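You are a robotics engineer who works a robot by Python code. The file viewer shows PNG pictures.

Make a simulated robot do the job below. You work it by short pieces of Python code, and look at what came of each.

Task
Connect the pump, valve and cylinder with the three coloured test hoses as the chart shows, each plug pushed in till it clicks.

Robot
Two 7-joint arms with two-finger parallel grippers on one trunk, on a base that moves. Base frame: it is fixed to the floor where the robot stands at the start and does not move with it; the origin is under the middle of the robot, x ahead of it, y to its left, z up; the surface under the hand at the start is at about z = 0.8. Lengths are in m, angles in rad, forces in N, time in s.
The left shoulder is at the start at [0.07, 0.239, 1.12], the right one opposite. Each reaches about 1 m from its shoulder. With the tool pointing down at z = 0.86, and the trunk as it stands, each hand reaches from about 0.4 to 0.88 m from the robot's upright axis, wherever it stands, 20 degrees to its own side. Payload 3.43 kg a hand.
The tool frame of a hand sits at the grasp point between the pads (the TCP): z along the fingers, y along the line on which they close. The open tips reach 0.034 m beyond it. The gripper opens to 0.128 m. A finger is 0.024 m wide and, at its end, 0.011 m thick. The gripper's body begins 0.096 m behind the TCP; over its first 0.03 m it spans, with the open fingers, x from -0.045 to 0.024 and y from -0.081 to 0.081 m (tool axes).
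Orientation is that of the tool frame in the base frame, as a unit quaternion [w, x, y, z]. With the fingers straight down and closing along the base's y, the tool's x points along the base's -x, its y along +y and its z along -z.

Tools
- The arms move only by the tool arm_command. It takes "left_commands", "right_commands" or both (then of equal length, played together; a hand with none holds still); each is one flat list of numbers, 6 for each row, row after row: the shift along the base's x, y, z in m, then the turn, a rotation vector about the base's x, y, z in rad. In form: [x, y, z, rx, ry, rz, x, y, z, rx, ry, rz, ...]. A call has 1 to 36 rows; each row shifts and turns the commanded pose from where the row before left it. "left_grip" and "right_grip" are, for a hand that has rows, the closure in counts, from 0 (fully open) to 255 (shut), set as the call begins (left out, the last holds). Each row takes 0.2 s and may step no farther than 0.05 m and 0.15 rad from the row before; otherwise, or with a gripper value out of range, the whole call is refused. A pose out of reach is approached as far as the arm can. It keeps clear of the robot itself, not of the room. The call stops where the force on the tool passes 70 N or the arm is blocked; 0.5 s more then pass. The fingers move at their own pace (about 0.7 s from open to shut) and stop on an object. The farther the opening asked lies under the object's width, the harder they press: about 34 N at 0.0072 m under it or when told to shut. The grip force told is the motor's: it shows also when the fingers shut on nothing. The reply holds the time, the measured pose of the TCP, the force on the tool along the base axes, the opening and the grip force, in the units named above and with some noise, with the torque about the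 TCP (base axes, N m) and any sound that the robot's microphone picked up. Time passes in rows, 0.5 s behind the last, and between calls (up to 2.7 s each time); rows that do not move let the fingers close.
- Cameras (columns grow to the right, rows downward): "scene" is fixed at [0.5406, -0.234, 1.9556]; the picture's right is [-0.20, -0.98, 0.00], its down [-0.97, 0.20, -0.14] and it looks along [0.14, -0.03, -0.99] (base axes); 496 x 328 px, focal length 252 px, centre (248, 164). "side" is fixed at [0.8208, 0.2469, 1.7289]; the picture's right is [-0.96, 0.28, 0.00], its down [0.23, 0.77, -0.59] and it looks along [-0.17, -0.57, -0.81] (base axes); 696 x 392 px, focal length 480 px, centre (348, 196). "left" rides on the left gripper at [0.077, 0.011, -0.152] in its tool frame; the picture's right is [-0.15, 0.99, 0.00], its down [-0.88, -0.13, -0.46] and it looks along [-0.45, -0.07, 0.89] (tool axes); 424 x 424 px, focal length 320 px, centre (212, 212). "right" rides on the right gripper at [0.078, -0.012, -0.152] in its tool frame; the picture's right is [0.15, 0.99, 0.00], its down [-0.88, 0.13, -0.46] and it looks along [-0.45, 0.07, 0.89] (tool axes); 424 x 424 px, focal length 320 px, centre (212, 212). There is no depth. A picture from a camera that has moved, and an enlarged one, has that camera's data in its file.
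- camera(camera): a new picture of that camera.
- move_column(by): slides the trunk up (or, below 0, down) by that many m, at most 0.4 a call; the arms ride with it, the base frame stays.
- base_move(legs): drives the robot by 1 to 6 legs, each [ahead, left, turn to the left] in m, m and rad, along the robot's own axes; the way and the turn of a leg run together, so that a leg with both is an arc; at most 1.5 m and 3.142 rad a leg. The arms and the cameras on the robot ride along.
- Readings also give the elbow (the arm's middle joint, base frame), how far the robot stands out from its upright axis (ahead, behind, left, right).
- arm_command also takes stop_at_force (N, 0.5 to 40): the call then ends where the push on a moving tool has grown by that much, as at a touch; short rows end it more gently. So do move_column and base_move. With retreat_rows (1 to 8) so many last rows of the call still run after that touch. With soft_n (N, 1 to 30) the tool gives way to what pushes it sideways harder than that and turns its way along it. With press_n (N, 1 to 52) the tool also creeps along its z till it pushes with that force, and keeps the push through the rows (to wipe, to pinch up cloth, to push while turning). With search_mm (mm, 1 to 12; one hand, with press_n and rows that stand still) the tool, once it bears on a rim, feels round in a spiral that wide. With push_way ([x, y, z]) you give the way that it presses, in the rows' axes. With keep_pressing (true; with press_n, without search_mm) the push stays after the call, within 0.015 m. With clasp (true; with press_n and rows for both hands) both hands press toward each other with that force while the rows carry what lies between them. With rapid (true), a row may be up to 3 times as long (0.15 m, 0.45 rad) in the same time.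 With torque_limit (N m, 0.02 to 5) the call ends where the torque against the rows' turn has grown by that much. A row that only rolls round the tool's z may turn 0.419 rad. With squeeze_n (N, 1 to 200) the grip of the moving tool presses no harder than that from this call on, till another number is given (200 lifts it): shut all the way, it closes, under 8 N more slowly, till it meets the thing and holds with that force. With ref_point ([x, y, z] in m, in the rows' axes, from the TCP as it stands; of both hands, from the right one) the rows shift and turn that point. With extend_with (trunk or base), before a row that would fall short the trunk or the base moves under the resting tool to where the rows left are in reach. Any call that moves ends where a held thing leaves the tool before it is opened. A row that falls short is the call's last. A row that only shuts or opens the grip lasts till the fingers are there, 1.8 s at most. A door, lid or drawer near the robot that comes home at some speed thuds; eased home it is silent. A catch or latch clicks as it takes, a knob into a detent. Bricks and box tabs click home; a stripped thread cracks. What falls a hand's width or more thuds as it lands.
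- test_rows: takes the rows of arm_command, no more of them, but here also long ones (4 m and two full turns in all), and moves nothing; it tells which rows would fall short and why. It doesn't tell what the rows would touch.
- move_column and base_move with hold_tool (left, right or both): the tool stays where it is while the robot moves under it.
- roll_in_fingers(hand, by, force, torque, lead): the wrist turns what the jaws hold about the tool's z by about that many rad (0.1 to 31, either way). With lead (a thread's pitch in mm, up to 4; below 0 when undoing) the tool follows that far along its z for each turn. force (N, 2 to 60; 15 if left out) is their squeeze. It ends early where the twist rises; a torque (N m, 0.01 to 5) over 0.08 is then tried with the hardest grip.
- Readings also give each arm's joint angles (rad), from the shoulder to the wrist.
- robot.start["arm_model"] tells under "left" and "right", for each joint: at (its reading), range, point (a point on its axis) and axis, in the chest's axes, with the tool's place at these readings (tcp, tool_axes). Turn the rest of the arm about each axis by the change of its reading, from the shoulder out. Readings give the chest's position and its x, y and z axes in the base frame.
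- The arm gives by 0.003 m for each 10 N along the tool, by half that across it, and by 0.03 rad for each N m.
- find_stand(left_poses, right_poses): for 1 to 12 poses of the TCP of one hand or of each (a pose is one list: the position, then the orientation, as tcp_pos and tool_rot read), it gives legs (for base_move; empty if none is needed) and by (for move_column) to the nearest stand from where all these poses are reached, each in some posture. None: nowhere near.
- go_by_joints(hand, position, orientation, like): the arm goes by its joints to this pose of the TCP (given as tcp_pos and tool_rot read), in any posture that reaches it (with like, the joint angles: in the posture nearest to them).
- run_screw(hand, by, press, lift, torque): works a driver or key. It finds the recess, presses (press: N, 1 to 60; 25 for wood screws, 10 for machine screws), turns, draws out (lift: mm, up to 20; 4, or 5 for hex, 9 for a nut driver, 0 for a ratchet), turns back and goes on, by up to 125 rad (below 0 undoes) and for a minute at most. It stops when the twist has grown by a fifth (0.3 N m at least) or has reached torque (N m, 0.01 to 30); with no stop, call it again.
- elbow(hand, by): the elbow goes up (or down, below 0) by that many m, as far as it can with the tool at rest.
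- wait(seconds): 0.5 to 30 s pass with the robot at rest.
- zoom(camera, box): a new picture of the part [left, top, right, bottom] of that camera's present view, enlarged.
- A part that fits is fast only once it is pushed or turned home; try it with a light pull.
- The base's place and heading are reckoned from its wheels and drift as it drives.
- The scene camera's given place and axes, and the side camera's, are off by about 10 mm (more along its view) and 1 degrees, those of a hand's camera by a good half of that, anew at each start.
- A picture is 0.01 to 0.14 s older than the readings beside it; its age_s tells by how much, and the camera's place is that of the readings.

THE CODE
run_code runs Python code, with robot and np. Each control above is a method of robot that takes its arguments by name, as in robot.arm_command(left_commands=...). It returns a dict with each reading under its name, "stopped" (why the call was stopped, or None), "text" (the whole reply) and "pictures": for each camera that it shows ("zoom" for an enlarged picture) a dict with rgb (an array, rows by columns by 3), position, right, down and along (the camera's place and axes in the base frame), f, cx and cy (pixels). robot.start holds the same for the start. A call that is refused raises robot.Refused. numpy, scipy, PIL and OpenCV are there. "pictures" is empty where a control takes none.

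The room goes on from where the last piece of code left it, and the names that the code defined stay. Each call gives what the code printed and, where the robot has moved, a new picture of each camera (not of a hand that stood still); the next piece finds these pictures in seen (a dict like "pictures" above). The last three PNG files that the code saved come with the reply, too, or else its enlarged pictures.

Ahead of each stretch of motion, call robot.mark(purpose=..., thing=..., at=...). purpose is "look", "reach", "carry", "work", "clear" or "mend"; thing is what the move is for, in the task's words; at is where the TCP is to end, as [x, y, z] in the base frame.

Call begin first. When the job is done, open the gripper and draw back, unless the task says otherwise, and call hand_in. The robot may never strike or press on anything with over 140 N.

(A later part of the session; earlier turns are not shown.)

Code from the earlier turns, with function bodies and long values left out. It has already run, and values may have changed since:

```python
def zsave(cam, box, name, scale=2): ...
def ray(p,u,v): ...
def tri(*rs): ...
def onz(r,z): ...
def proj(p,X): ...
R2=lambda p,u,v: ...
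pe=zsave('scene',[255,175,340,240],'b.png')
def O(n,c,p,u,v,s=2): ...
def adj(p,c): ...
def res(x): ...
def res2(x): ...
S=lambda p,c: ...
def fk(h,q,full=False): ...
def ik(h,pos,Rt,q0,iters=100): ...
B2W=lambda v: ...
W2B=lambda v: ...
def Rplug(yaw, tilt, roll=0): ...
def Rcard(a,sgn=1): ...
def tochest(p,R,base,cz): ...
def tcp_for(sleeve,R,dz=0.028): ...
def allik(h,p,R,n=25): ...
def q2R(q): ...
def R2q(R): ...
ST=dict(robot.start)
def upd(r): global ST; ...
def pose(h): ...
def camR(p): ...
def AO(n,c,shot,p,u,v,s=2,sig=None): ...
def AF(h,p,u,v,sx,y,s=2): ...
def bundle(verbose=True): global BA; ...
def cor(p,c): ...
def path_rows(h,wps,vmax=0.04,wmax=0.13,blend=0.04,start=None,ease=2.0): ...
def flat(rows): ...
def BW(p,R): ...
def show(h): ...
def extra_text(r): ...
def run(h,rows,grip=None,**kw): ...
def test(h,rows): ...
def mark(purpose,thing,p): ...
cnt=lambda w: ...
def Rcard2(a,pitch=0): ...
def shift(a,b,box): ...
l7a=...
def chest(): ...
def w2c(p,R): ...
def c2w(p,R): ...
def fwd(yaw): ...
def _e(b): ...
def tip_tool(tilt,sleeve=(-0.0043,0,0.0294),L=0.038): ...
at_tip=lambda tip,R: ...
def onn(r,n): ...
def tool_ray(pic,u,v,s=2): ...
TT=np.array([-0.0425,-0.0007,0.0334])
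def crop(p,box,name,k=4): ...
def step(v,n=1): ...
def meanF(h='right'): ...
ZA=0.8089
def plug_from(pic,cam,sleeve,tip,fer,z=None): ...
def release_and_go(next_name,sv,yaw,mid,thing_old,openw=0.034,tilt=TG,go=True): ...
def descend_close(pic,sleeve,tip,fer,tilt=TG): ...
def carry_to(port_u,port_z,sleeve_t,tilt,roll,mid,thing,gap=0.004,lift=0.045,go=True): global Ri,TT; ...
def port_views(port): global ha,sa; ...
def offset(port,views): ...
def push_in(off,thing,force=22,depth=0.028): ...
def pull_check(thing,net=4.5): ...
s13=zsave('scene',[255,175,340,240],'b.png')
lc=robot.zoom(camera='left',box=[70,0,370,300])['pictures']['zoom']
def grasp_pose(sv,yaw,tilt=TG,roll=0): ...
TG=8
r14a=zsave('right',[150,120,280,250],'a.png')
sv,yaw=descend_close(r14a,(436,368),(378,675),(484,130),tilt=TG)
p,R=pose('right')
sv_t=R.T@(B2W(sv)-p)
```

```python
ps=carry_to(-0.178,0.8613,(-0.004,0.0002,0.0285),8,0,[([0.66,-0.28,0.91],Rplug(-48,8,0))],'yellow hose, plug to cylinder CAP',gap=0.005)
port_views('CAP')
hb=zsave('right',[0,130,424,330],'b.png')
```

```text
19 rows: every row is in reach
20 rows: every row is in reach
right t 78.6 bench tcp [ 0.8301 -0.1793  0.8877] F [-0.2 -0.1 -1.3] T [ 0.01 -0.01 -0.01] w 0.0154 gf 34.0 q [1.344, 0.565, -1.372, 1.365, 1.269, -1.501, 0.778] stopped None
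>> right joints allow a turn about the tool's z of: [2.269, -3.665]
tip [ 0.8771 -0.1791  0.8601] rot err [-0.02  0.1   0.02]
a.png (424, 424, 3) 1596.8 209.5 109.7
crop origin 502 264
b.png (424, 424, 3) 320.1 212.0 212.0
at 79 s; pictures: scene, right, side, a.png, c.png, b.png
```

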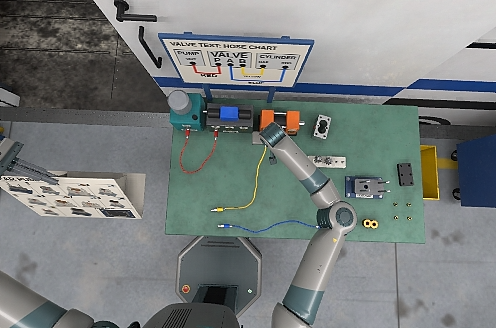

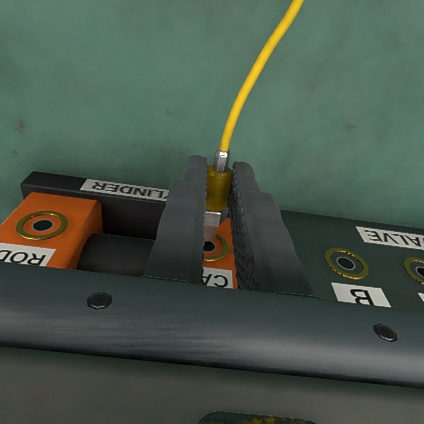

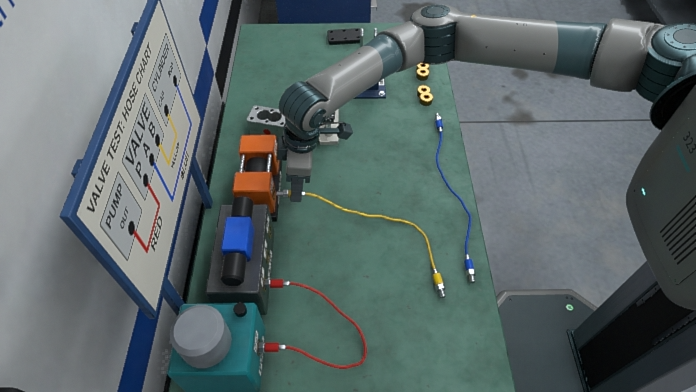

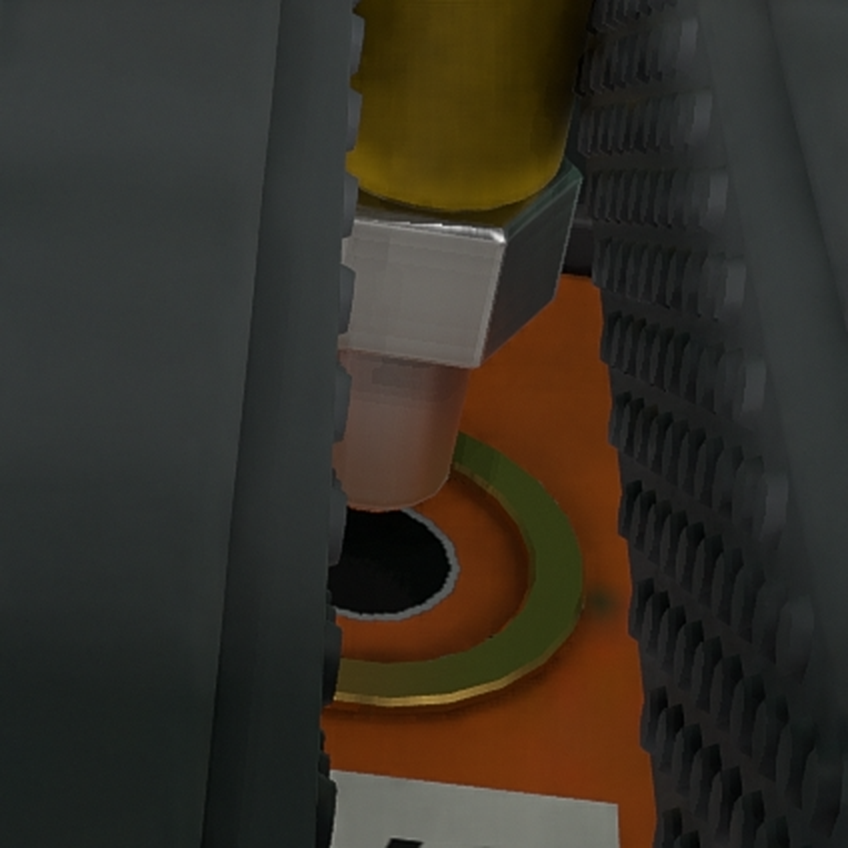

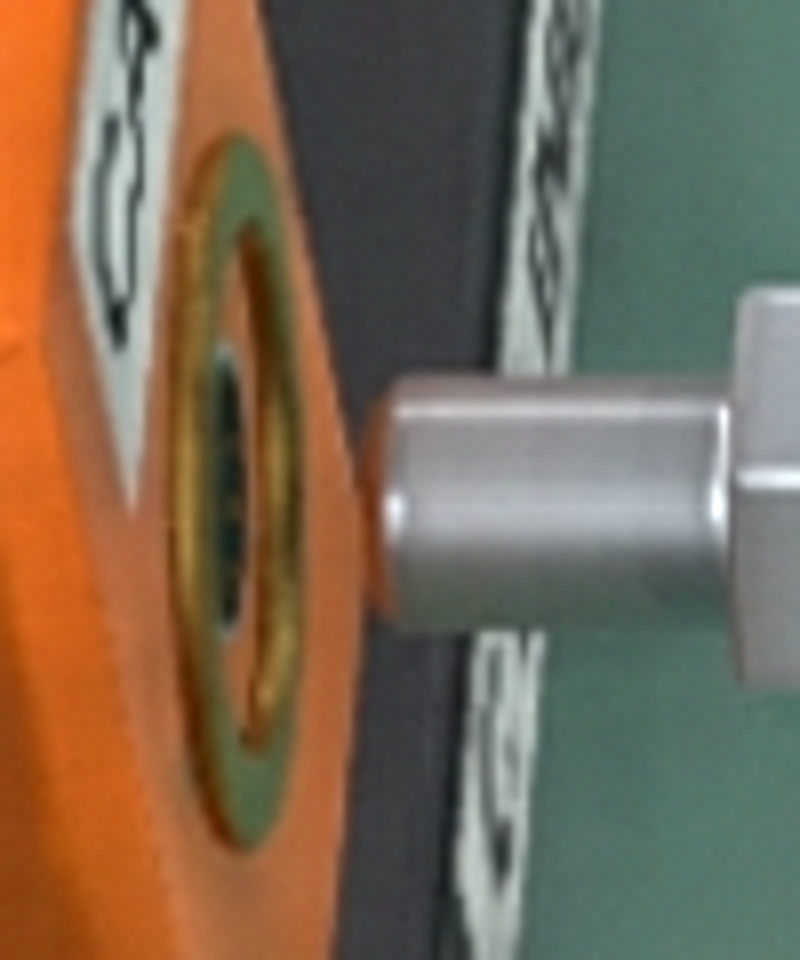

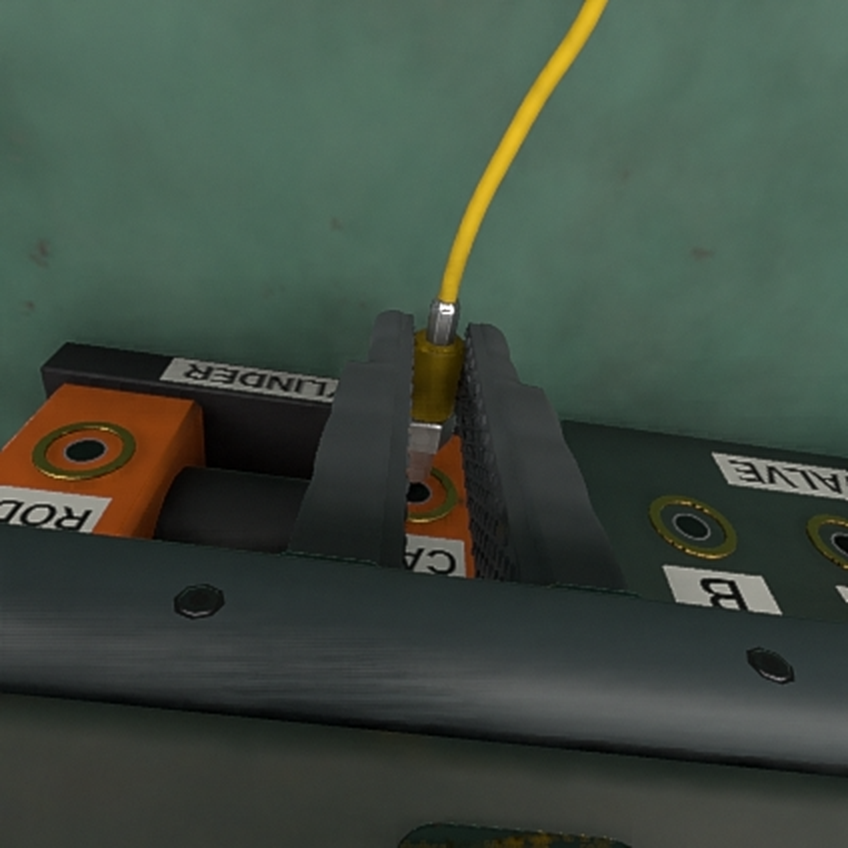

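```python
off=offset('CAP',[(ha,'right',(-5,89)),(sa,'side',(-38.3,-2.5))])
AO('CAP','right',7,ha,373,563); AO('ROD','right',7,hb,85,450,sig=0.002); AO('B','right',7,hb,692,527,sig=0.002)
if np.abs(off[1:]).max()<0.004:
    r=push_in(off,'yellow hose, plug pushed into cylinder CAP till it clicks')
    port_views('CAP')
```

```text
hole - tip (mm, bench) [6.33 0.67 1.9 ] res [ 0.06 -0.07 -0.06 -0.07] sens [1.  0.9 1.5]
right t 83.2 bench tcp [ 0.8527 -0.1787  0.8906] F [-6.7 -0.4  0.9] T [ 0.01  0.15 -0.02] w 0.0154 gf 34.1 q [1.356, 0.506, -1.361, 1.227, 1.281, -1.51, 0.698] stopped stopped in row 20 (right hand): the force on the tool changed by as much as was asked; the commanded pose now lies on the row's line, as far along as the tool got
>> right joints allow a turn about the tool's z of: [3.316, -3.665] | heard: snap | stopped in row 20 (right hand): the force on the tool changed by as much as was asked; the commanded pose now lies on the row's line, as far along as the tool got
went [0.0219 0.0005 0.0019] tip [ 0.899  -0.1786  0.862 ] turned [ 0.3  1.2 -0. ]
a.png (424, 424, 3) 1596.8 209.5 109.7
crop origin 502 264
at 83 s; pictures: scene, right, side, a.png, c.png
```

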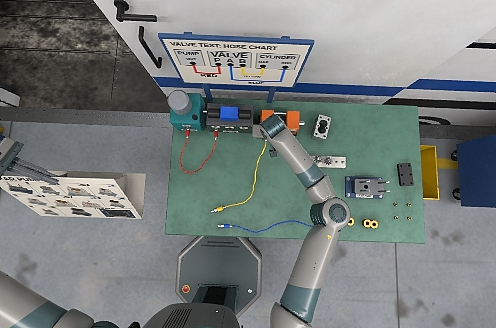

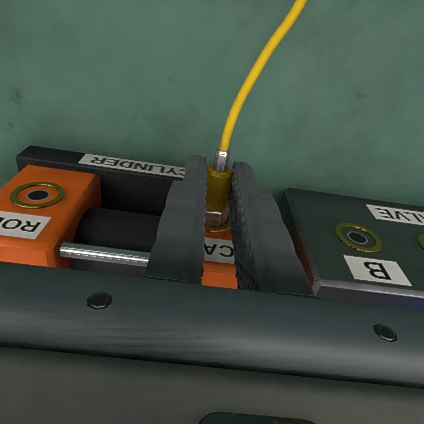

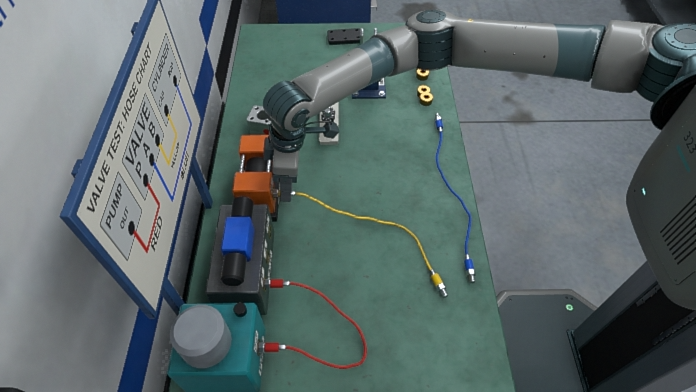

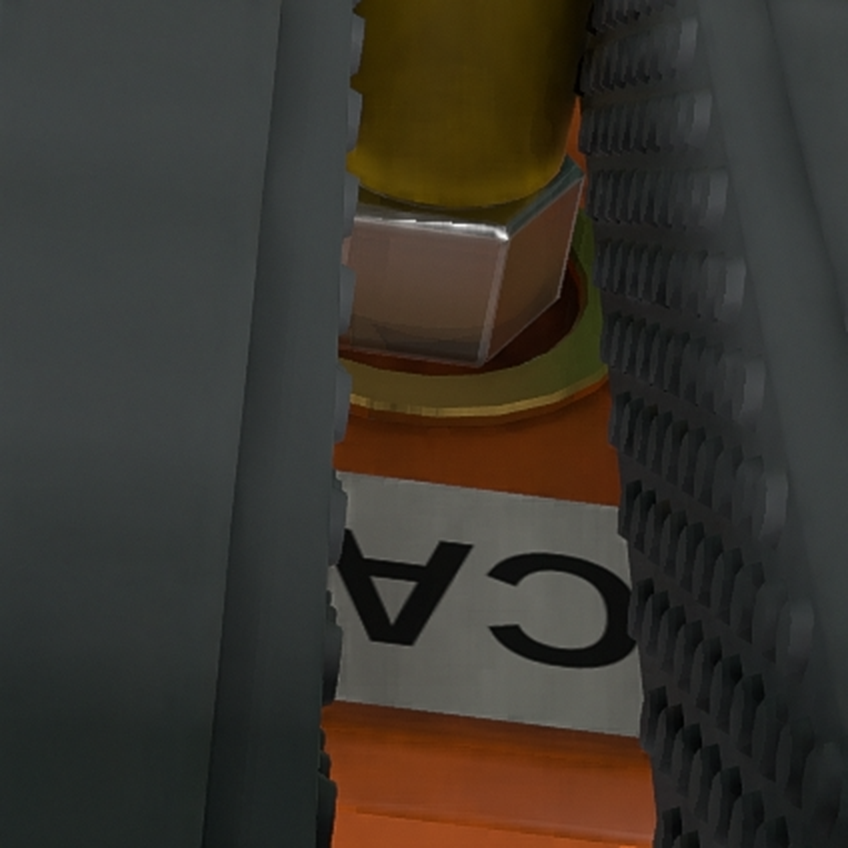

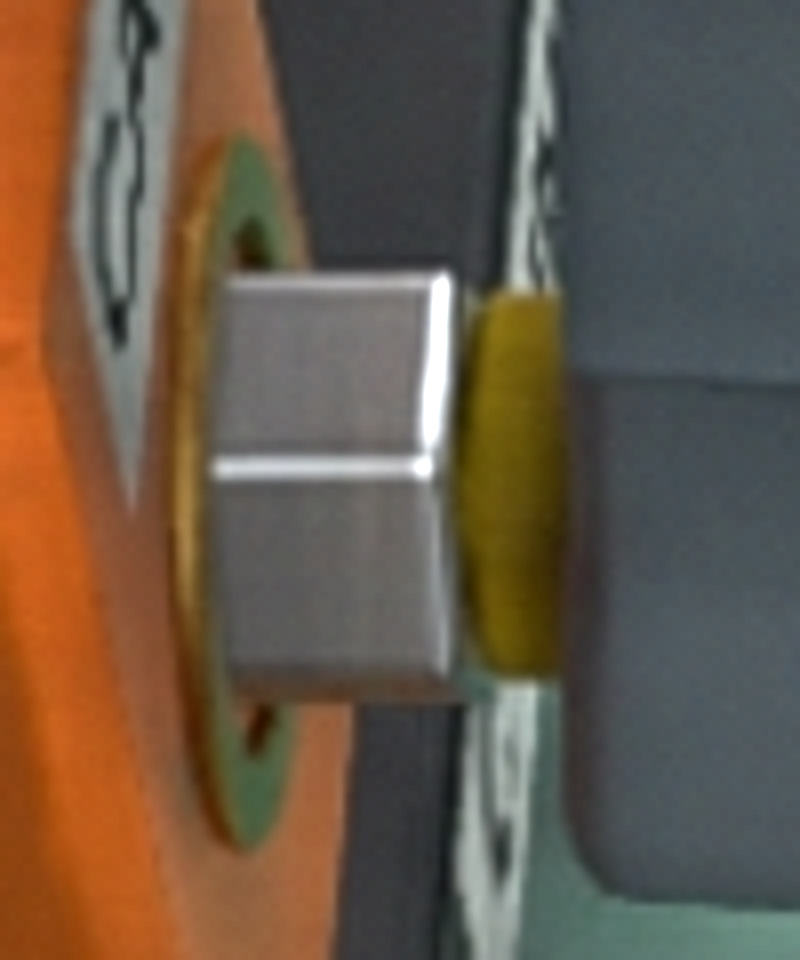

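```python
pull_check('yellow hose, light pull on the plug in cylinder CAP')
r16=zsave('right',[170,190,255,275],'a.png')
s16=zsave('scene',[190,180,273,235],'b.png')
s16b=zsave('side',[385,245,501,310],'c.png')
```

```text
right t 85.4 bench tcp [ 0.8516 -0.1778  0.8893] F [ 2.7  0.4 -3.4] T [-0.01  0.01  0.03] w 0.0154 gf 33.8 q [1.351, 0.522, -1.356, 1.262, 1.265, -1.496, 0.712] stopped stopped in row 9 (right hand): the force on the tool changed by as much as was asked; the commanded pose now lies on the row's line, as far along as the tool got
>> right joints allow a turn about the tool's z of: [2.793, -3.665] | stopped in row 9 (right hand): the force on the tool changed by as much as was asked; the commanded pose now lies on the row's line, as far along as the tool got
tip moved [-0.0005  0.0011 -0.0004]
a.png (424, 424, 3) 1596.8 209.5 109.7
b.png (328, 496, 3) 1500.1 346.4 -95.4
c.png (392, 696, 3) 2881.7 -222.0 -293.0
at 85 s; pictures: scene, side, a.png, b.png, c.png
```

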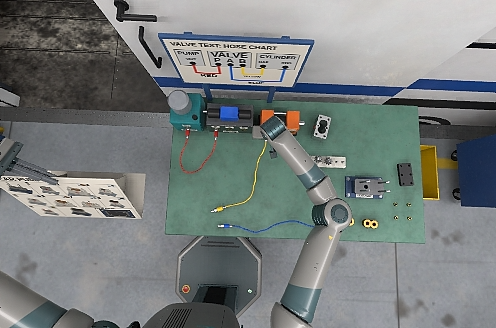

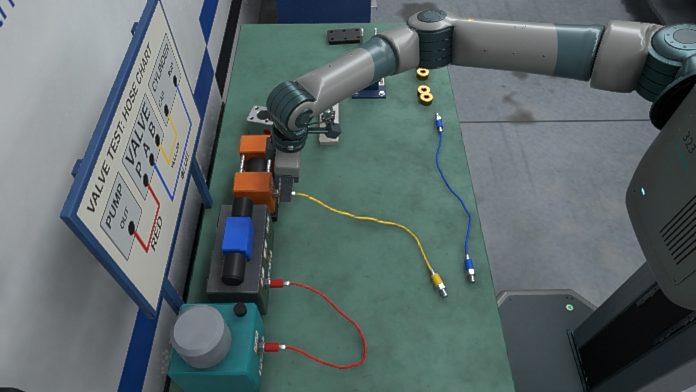

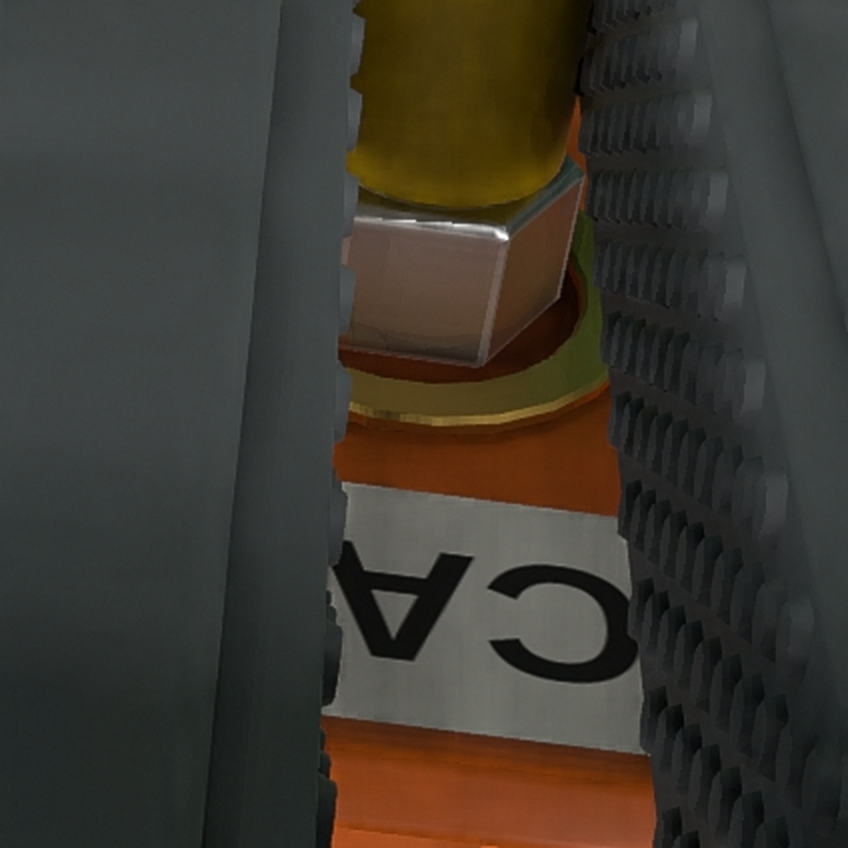

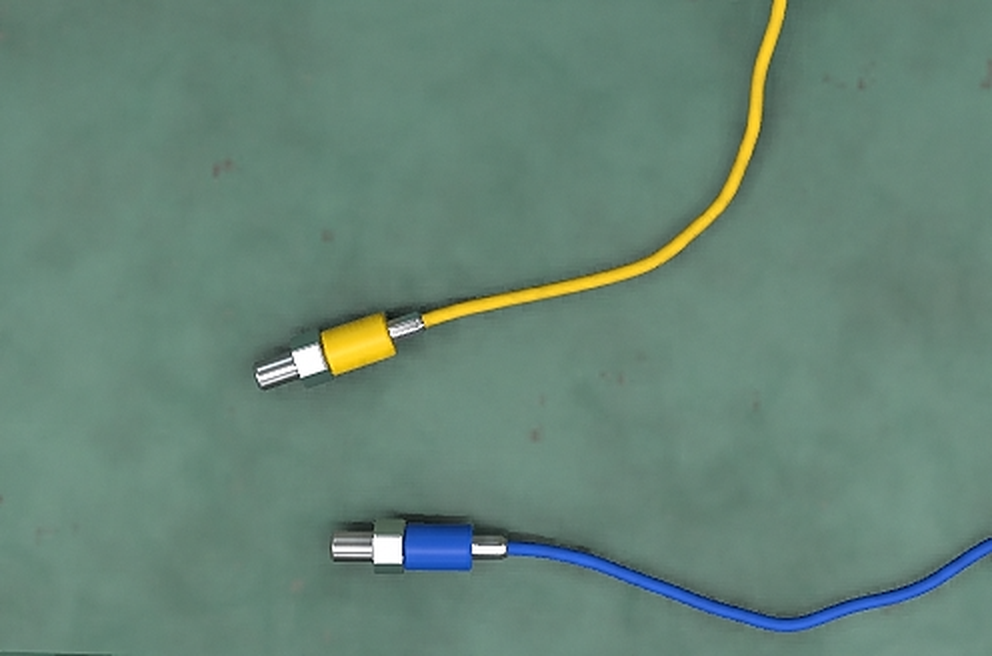

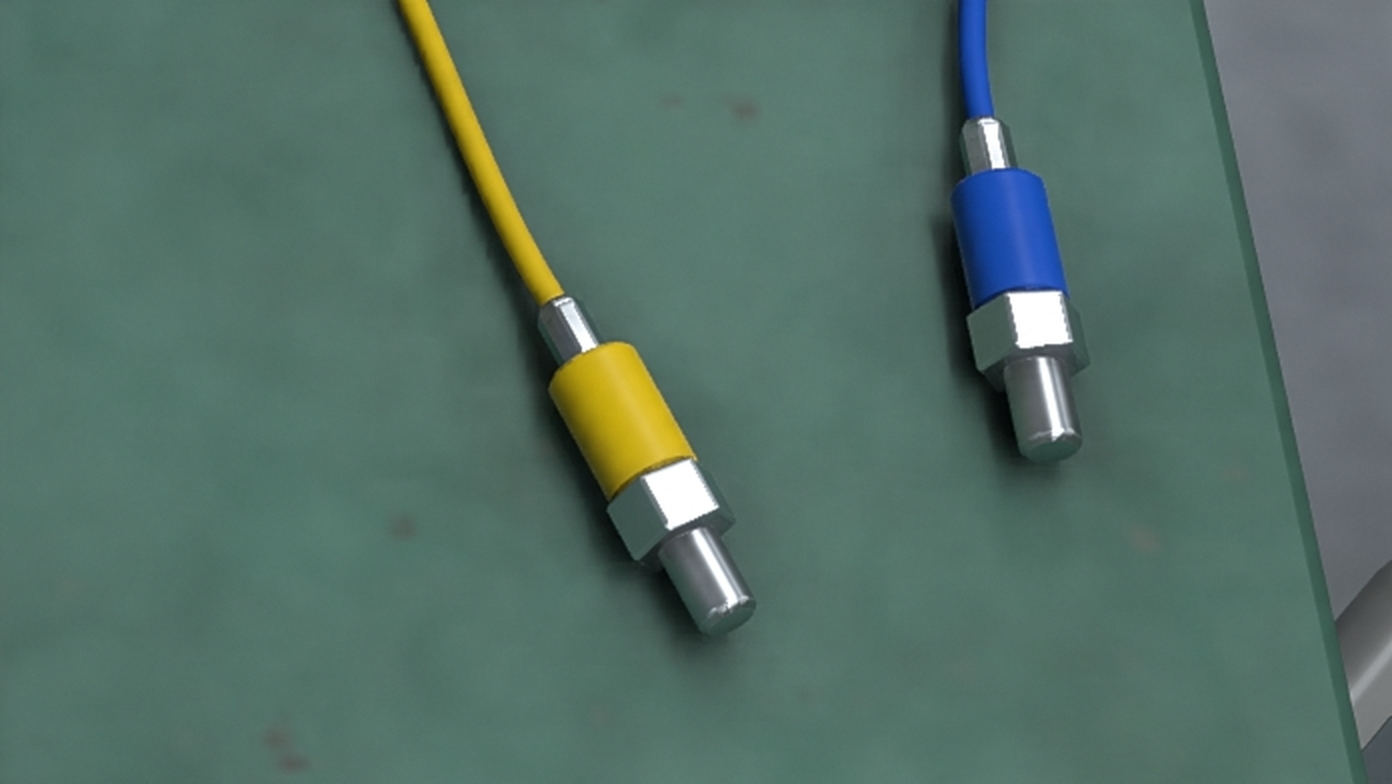

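```python
a1=plug_from(s16,'scene',(358,344),(256,378),(425,321)); a2=plug_from(s16b,'side',(624,425),(728,617),(552,303)); print(a1,a2)
sv=(a1[0]+a2[0])/2; yw=(a1[1]+a2[1])/2
tg,Rg=release_and_go('yellow hose, plug for valve port B',sv,yw,[],'yellow hose, plug in cylinder CAP',tilt=TG)
r17a=zsave('right',[150,120,280,250],'a.png')
```

```text
(array([0.5358, 0.0132, 0.8089]), 110.7, 0.0396, 0.0261) (array([0.5362, 0.0159, 0.8089]), 111.1, 0.0385, 0.0258)
20 rows: every row is in reach
min tip z 0.855 d 0.02740590392177609
right t 86.0 bench tcp [ 0.8517 -0.178   0.8914] F [ 0.7 -0.2 -0.3] T [-0.01  0.02 -0.02] w 0.0341 gf 0.1 q [1.351, 0.522, -1.356, 1.262, 1.267, -1.499, 0.712] stopped None
>> right joints allow a turn about the tool's z of: [2.793, -3.665]
right t 90.8 bench tcp [0.5389 0.0055 0.8529] F [0.2 0.9 0.7] T [-0.03 -0.02 -0.01] w 0.0341 gf 0.1 q [1.246, 0.487, -1.515, 2.131, 1.314, -1.51, -0.311] stopped None
>> right joints allow a turn about the tool's z of: [3.491, -2.618]
a.png (424, 424, 3) 1044.0 202.2 300.1
at 91 s; pictures: scene, right, side, a.png
```

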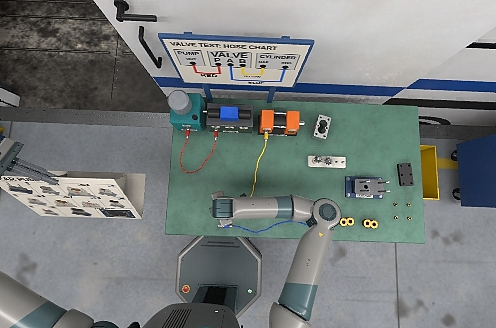

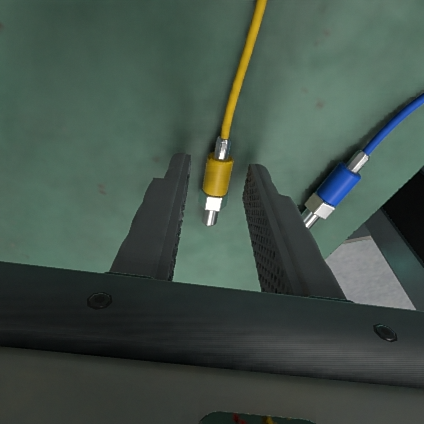

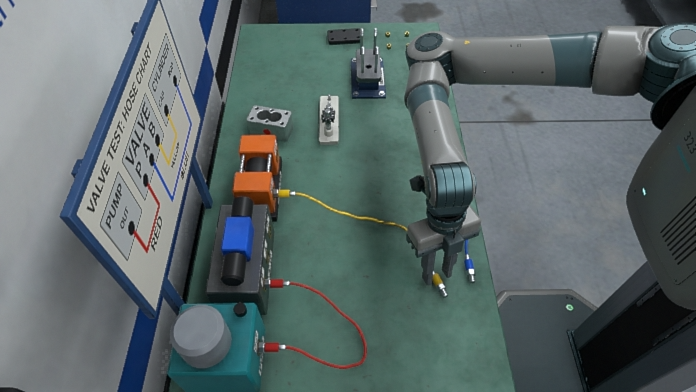

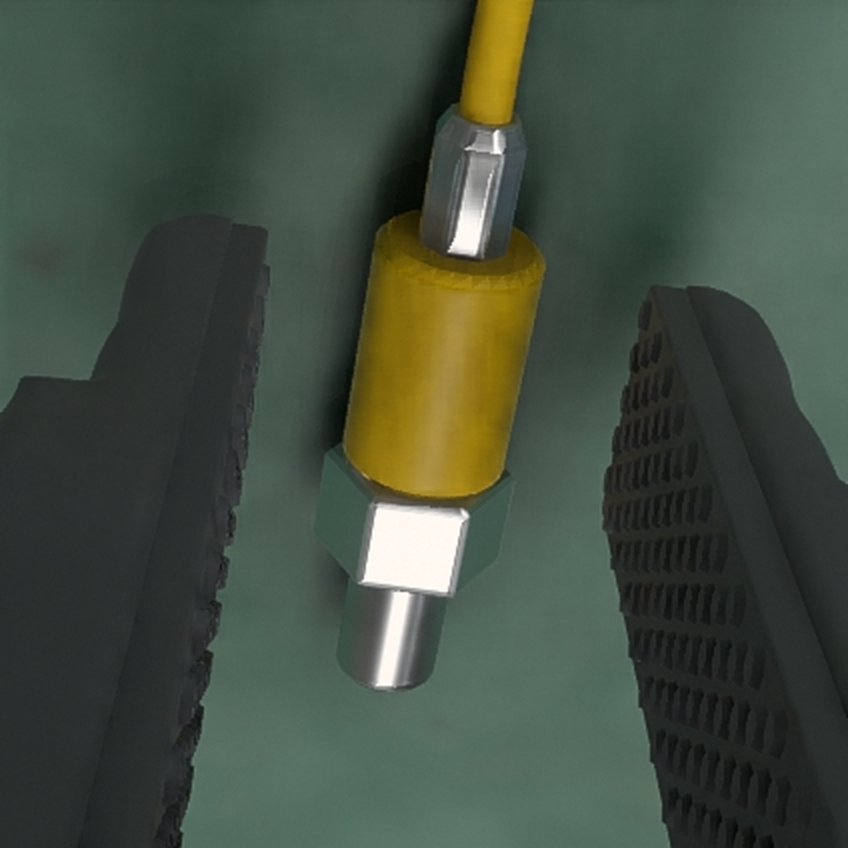

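```python
sv,yaw=descend_close(r17a,(442,352),(386,660),(485,113),tilt=TG)
r18a=zsave('right',[150,120,280,250],'a.png')
p,R=pose('right'); sv_t=R.T@(B2W(sv)-p); print('sleeve in tool',sv_t.round(4))
```

```text
[0.5349 0.013  0.8089] 110.8 0.0383 0.0249
move [-0.0014  0.0007 -0.0169] turn [ 0.3 -0.  -0.1]
right t 92.0 bench tcp [0.5384 0.0057 0.8354] F [-0.3 -0.7  1.3] T [-0.07 -0.02  0.03] w 0.034 gf 0.0 q [1.218, 0.49, -1.531, 2.119, 1.281, -1.487, -0.325] stopped None
>> right joints allow a turn about the tool's z of: [3.491, -2.793]
right t 92.5 bench tcp [0.5371 0.0061 0.8357] F [-0.2 -1.   2.5] T [-0.02  0.01  0.03] w 0.0153 gf 33.2 q [1.218, 0.489, -1.531, 2.117, 1.281, -1.489, -0.325] stopped None
>> right joints allow a turn about the tool's z of: [3.491, -2.793]
a.png (424, 424, 3) 1044.0 202.2 300.1
sleeve in tool [-0.0034 -0.0004  0.0275]
at 93 s; pictures: scene, right, side, a.png
```

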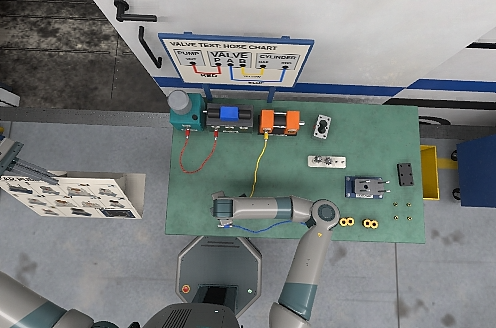

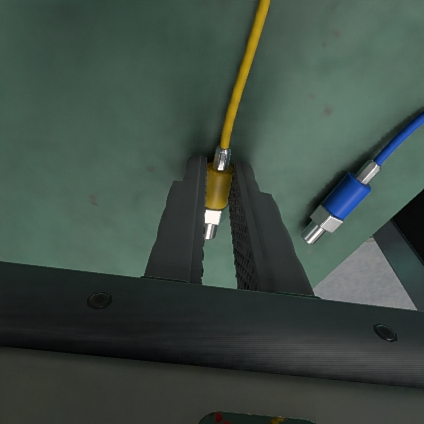

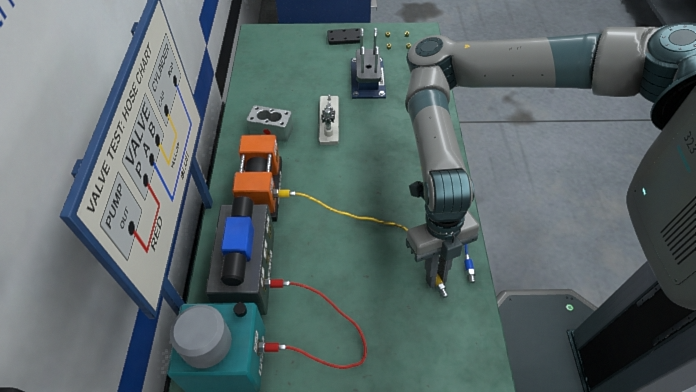

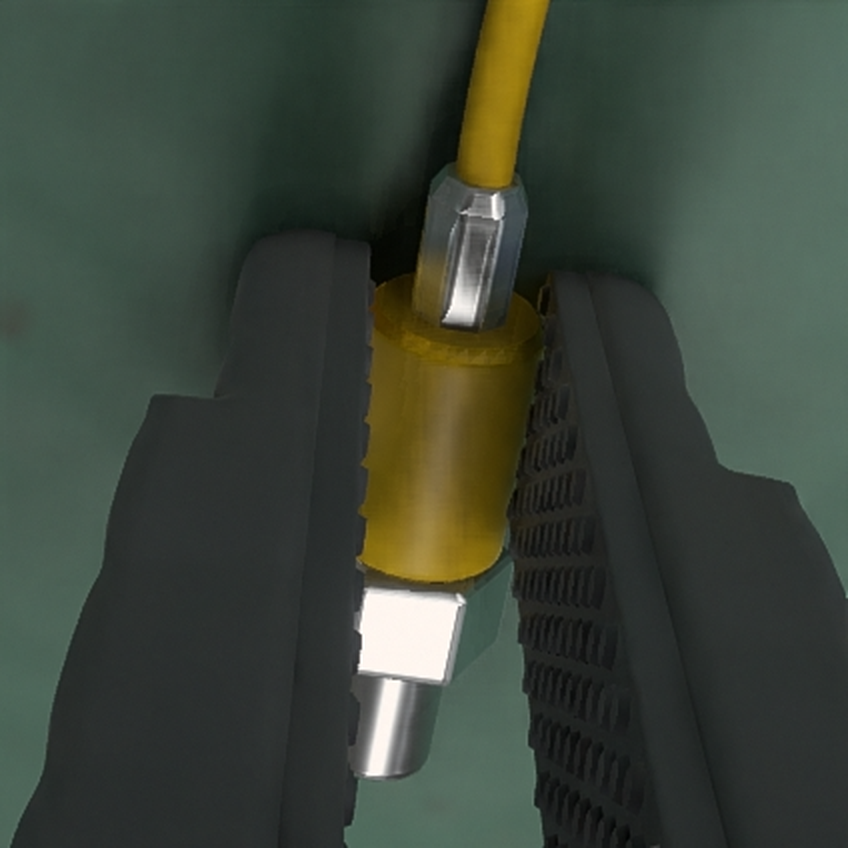

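```python
st=onz(tool_ray(r18a,438,427),0.0277); print(st)
ps=carry_to(-0.0778,0.8618,st,8,0,[],'yellow hose, plug to valve port B',gap=0.005,lift=0.05)
port_views('B')
```

```text
[-0.0028  0.0002  0.0277]
21 rows: every row is in reach
22 rows: every row is in reach
right t 97.3 bench tcp [ 0.8355 -0.0782  0.8861] F [ 0.2  0.8 -0.9] T [ 0.01  0.   -0.02] w 0.0153 gf 33.5 q [1.328, 0.377, -1.335, 1.299, 1.197, -1.55, 0.883] stopped None
>> right joints allow a turn about the tool's z of: [2.618, -3.84]
tip [ 0.8813 -0.078   0.8593] rot err [0.12 0.32 0.04]
a.png (424, 424, 3) 1596.8 209.5 109.7
crop origin 508 276
at 97 s; pictures: scene, right, side, a.png, c.png
```

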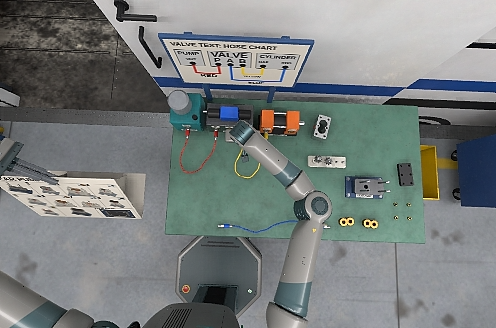

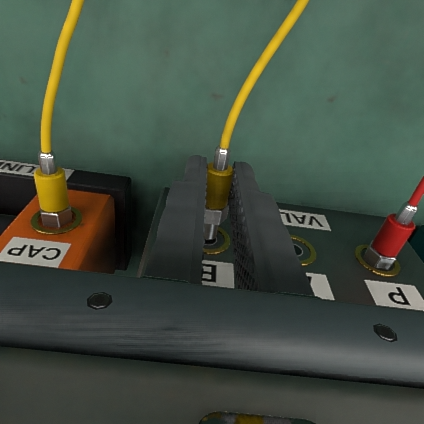

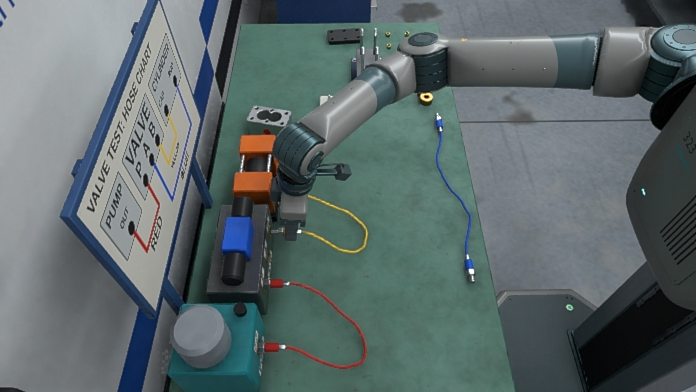

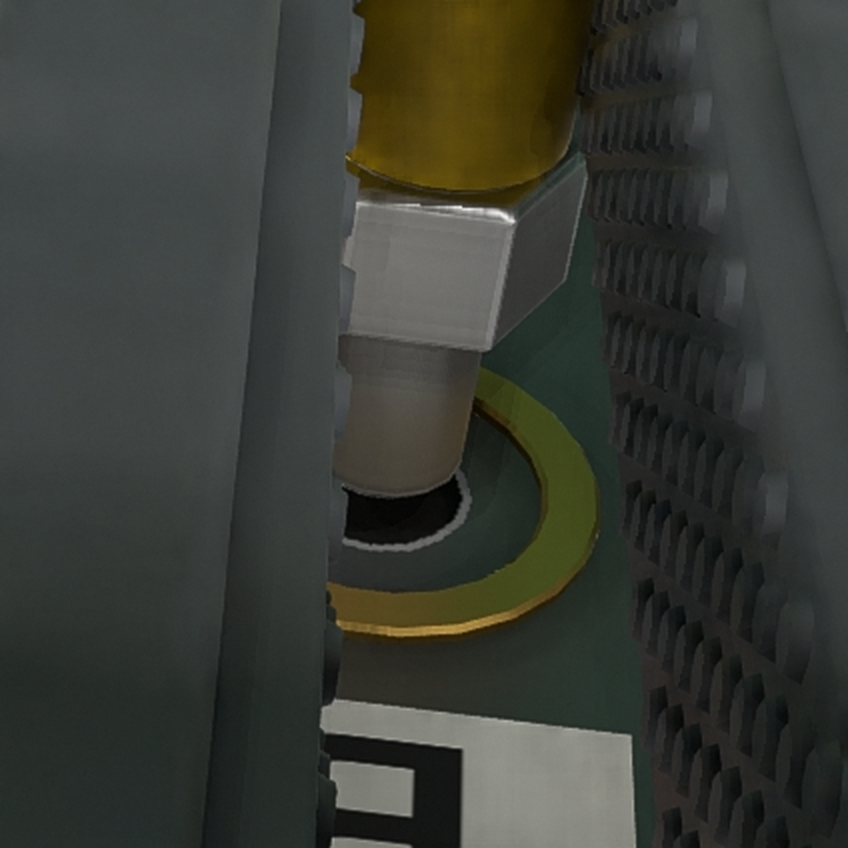

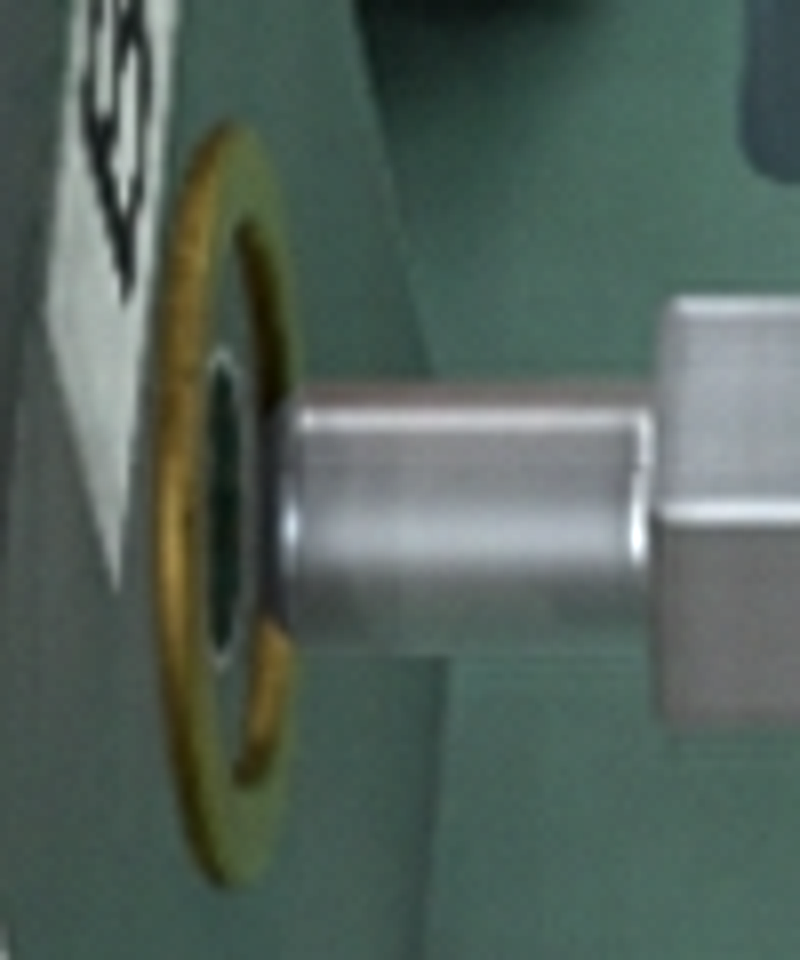

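```python
off=offset('B',[(ha,'right',(-5,36)),(sa,'side',(-13.5,-2.3))])
if np.abs(off[1:]).max()<0.004:
    r=push_in(off,'yellow hose, plug pushed into valve port B till it clicks')
    port_views('B')
```

```text
hole - tip (mm, bench) [2.12 0.1  1.13] res [ 0.1  -0.1  -0.09 -0.11] sens [1.  0.9 1.6]
right t 101.7 bench tcp [ 0.855  -0.0785  0.8885] F [-5.5 -1.7  1.3] T [-0.03  0.17 -0.08] w 0.0153 gf 33.8 q [1.34, 0.33, -1.325, 1.176, 1.21, -1.553, 0.808] stopped stopped in row 19 (right hand): the force on the tool changed by as much as was asked; the commanded pose now lies on the row's line, as far along as the tool got
>> right joints allow a turn about the tool's z of: [2.269, -3.84] | heard: snap | stopped in row 19 (right hand): the force on the tool changed by as much as was asked; the commanded pose now lies on the row's line, as far along as the tool got
went [ 0.019  -0.0003  0.0016] tip [ 0.9003 -0.0784  0.8609] turned [0.1 1.  0. ]
a.png (424, 424, 3) 1596.8 209.5 109.7
crop origin 508 276
at 102 s; pictures: scene, right, side, a.png, c.png
```

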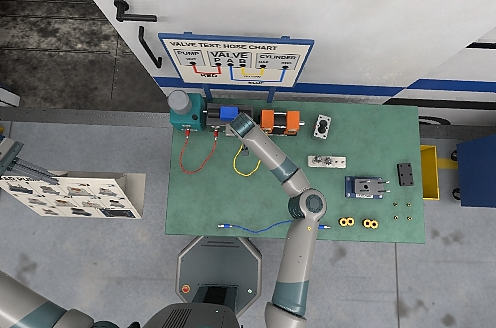

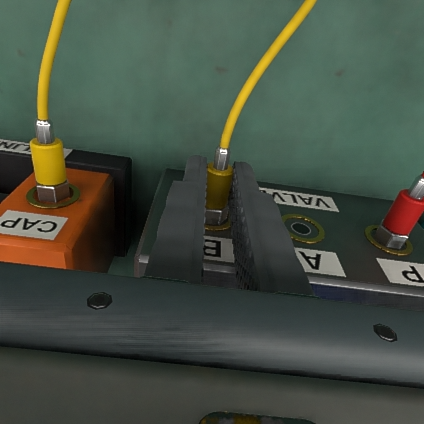

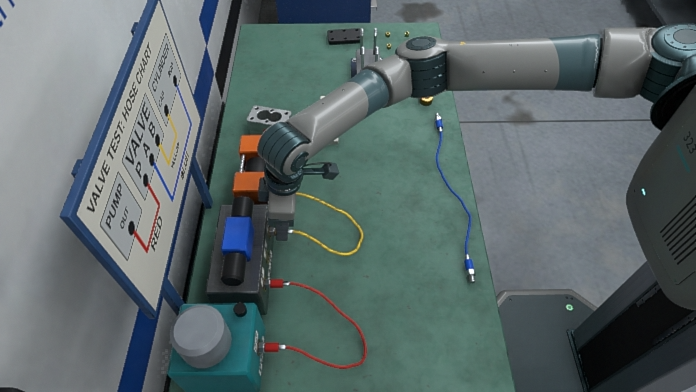

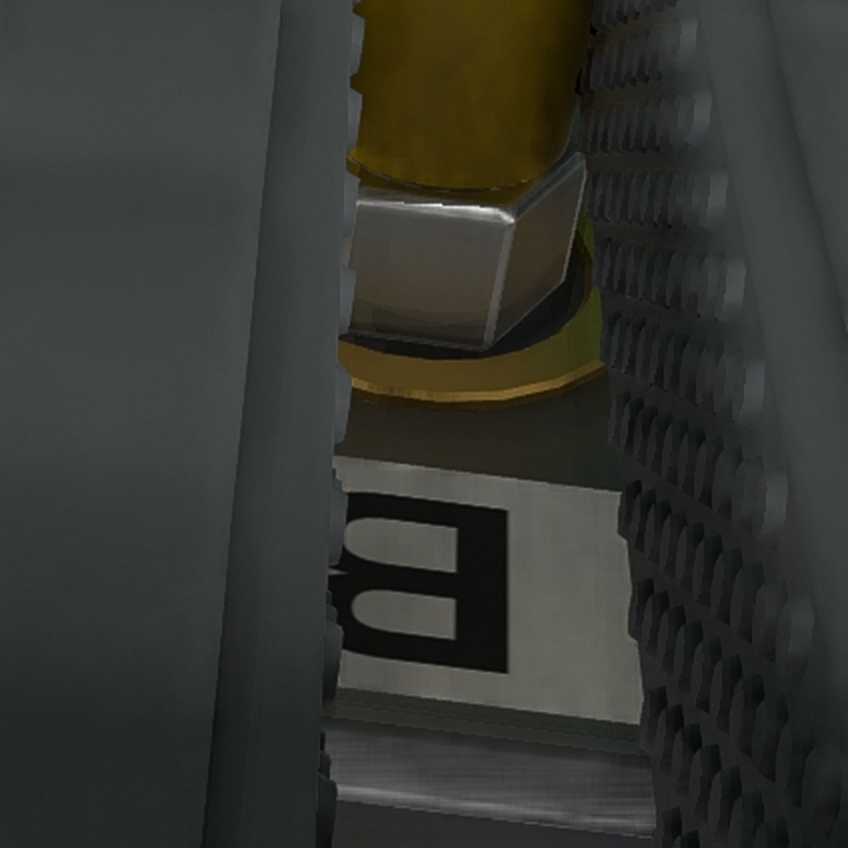

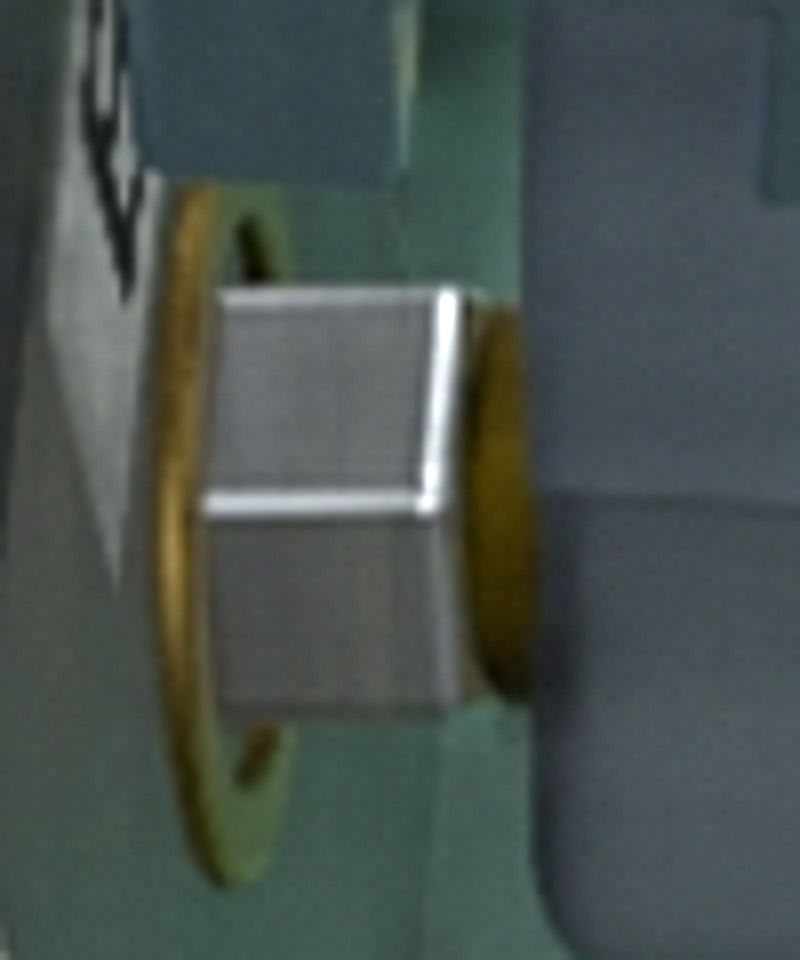

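```python
pull_check('yellow hose, light pull on the plug in valve port B')
held=ST['stopped'] is not None and 'force' in ST['stopped']
r19=zsave('right',[170,190,255,275],'b.png')
s19=robot.zoom(camera='scene',box=[255,175,340,240])['pictures']['zoom']
print('blue R unmoved?',shift(pe,s19,(335,245,420,280)))
if held:
    tg,Rg=release_and_go('blue hose, plug for cylinder ROD',(0.4747,-0.4372),-90,[([0.66,-0.25,0.945],Rplug(-45,8,0))],'yellow hose, plug in valve port B',tilt=TG)
    r20a=zsave('right',[150,120,280,250],'a.png')
lc=robot.zoom(camera='left',box=[70,0,370,300])['pictures']['zoom']; print('card',shift(l7a,lc,(45,238,75,260)),shift(l7a,lc,(172,125,192,150)))
```

```text
right t 103.8 bench tcp [ 0.8536 -0.0775  0.8884] F [ 3.8  0.6 -2.9] T [ 0.04 -0.04  0.03] w 0.0153 gf 33.7 q [1.335, 0.344, -1.325, 1.213, 1.19, -1.543, 0.831] stopped stopped in row 8 (right hand): the force on the tool changed by as much as was asked; the commanded pose now lies on the row's line, as far along as the tool got
>> right joints allow a turn about the tool's z of: [2.269, -3.84] | stopped in row 8 (right hand): the force on the tool changed by as much as was asked; the commanded pose now lies on the row's line, as far along as the tool got
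tip moved [-0.0008  0.0009  0.0008]
b.png (424, 424, 3) 1596.8 209.5 109.7
blue R unmoved? (0, 0, 0.765)
18 rows: every row is in reach
min tip z 0.861 d 0.02740590392177609
right t 104.6 bench tcp [ 0.8523 -0.0782  0.889 ] F [ 0.4  0.1 -0.2] T [ 0.02  0.01 -0.03] w 0.0342 gf 0.0 q [1.333, 0.346, -1.321, 1.213, 1.194, -1.543, 0.829] stopped None
>> right joints allow a turn about the tool's z of: [2.269, -3.84]
right t 109.5 bench tcp [ 0.473  -0.4289  0.8502] F [ 0.1 -0.2 -0.3] T [ 0.01 -0.03 -0.02] w 0.0342 gf 0.1 q [0.874, 1.477, -1.194, 2.281, 1.215, -1.468, 2.402] stopped None
>> right joints allow a turn about the tool's z of: [0.524, -5.411]
a.png (424, 424, 3) 1044.0 202.2 300.1
card (0, 0, 0.997) (0, 0, 0.998)
at 109 s; pictures: scene, right, side, b.png, a.png
```

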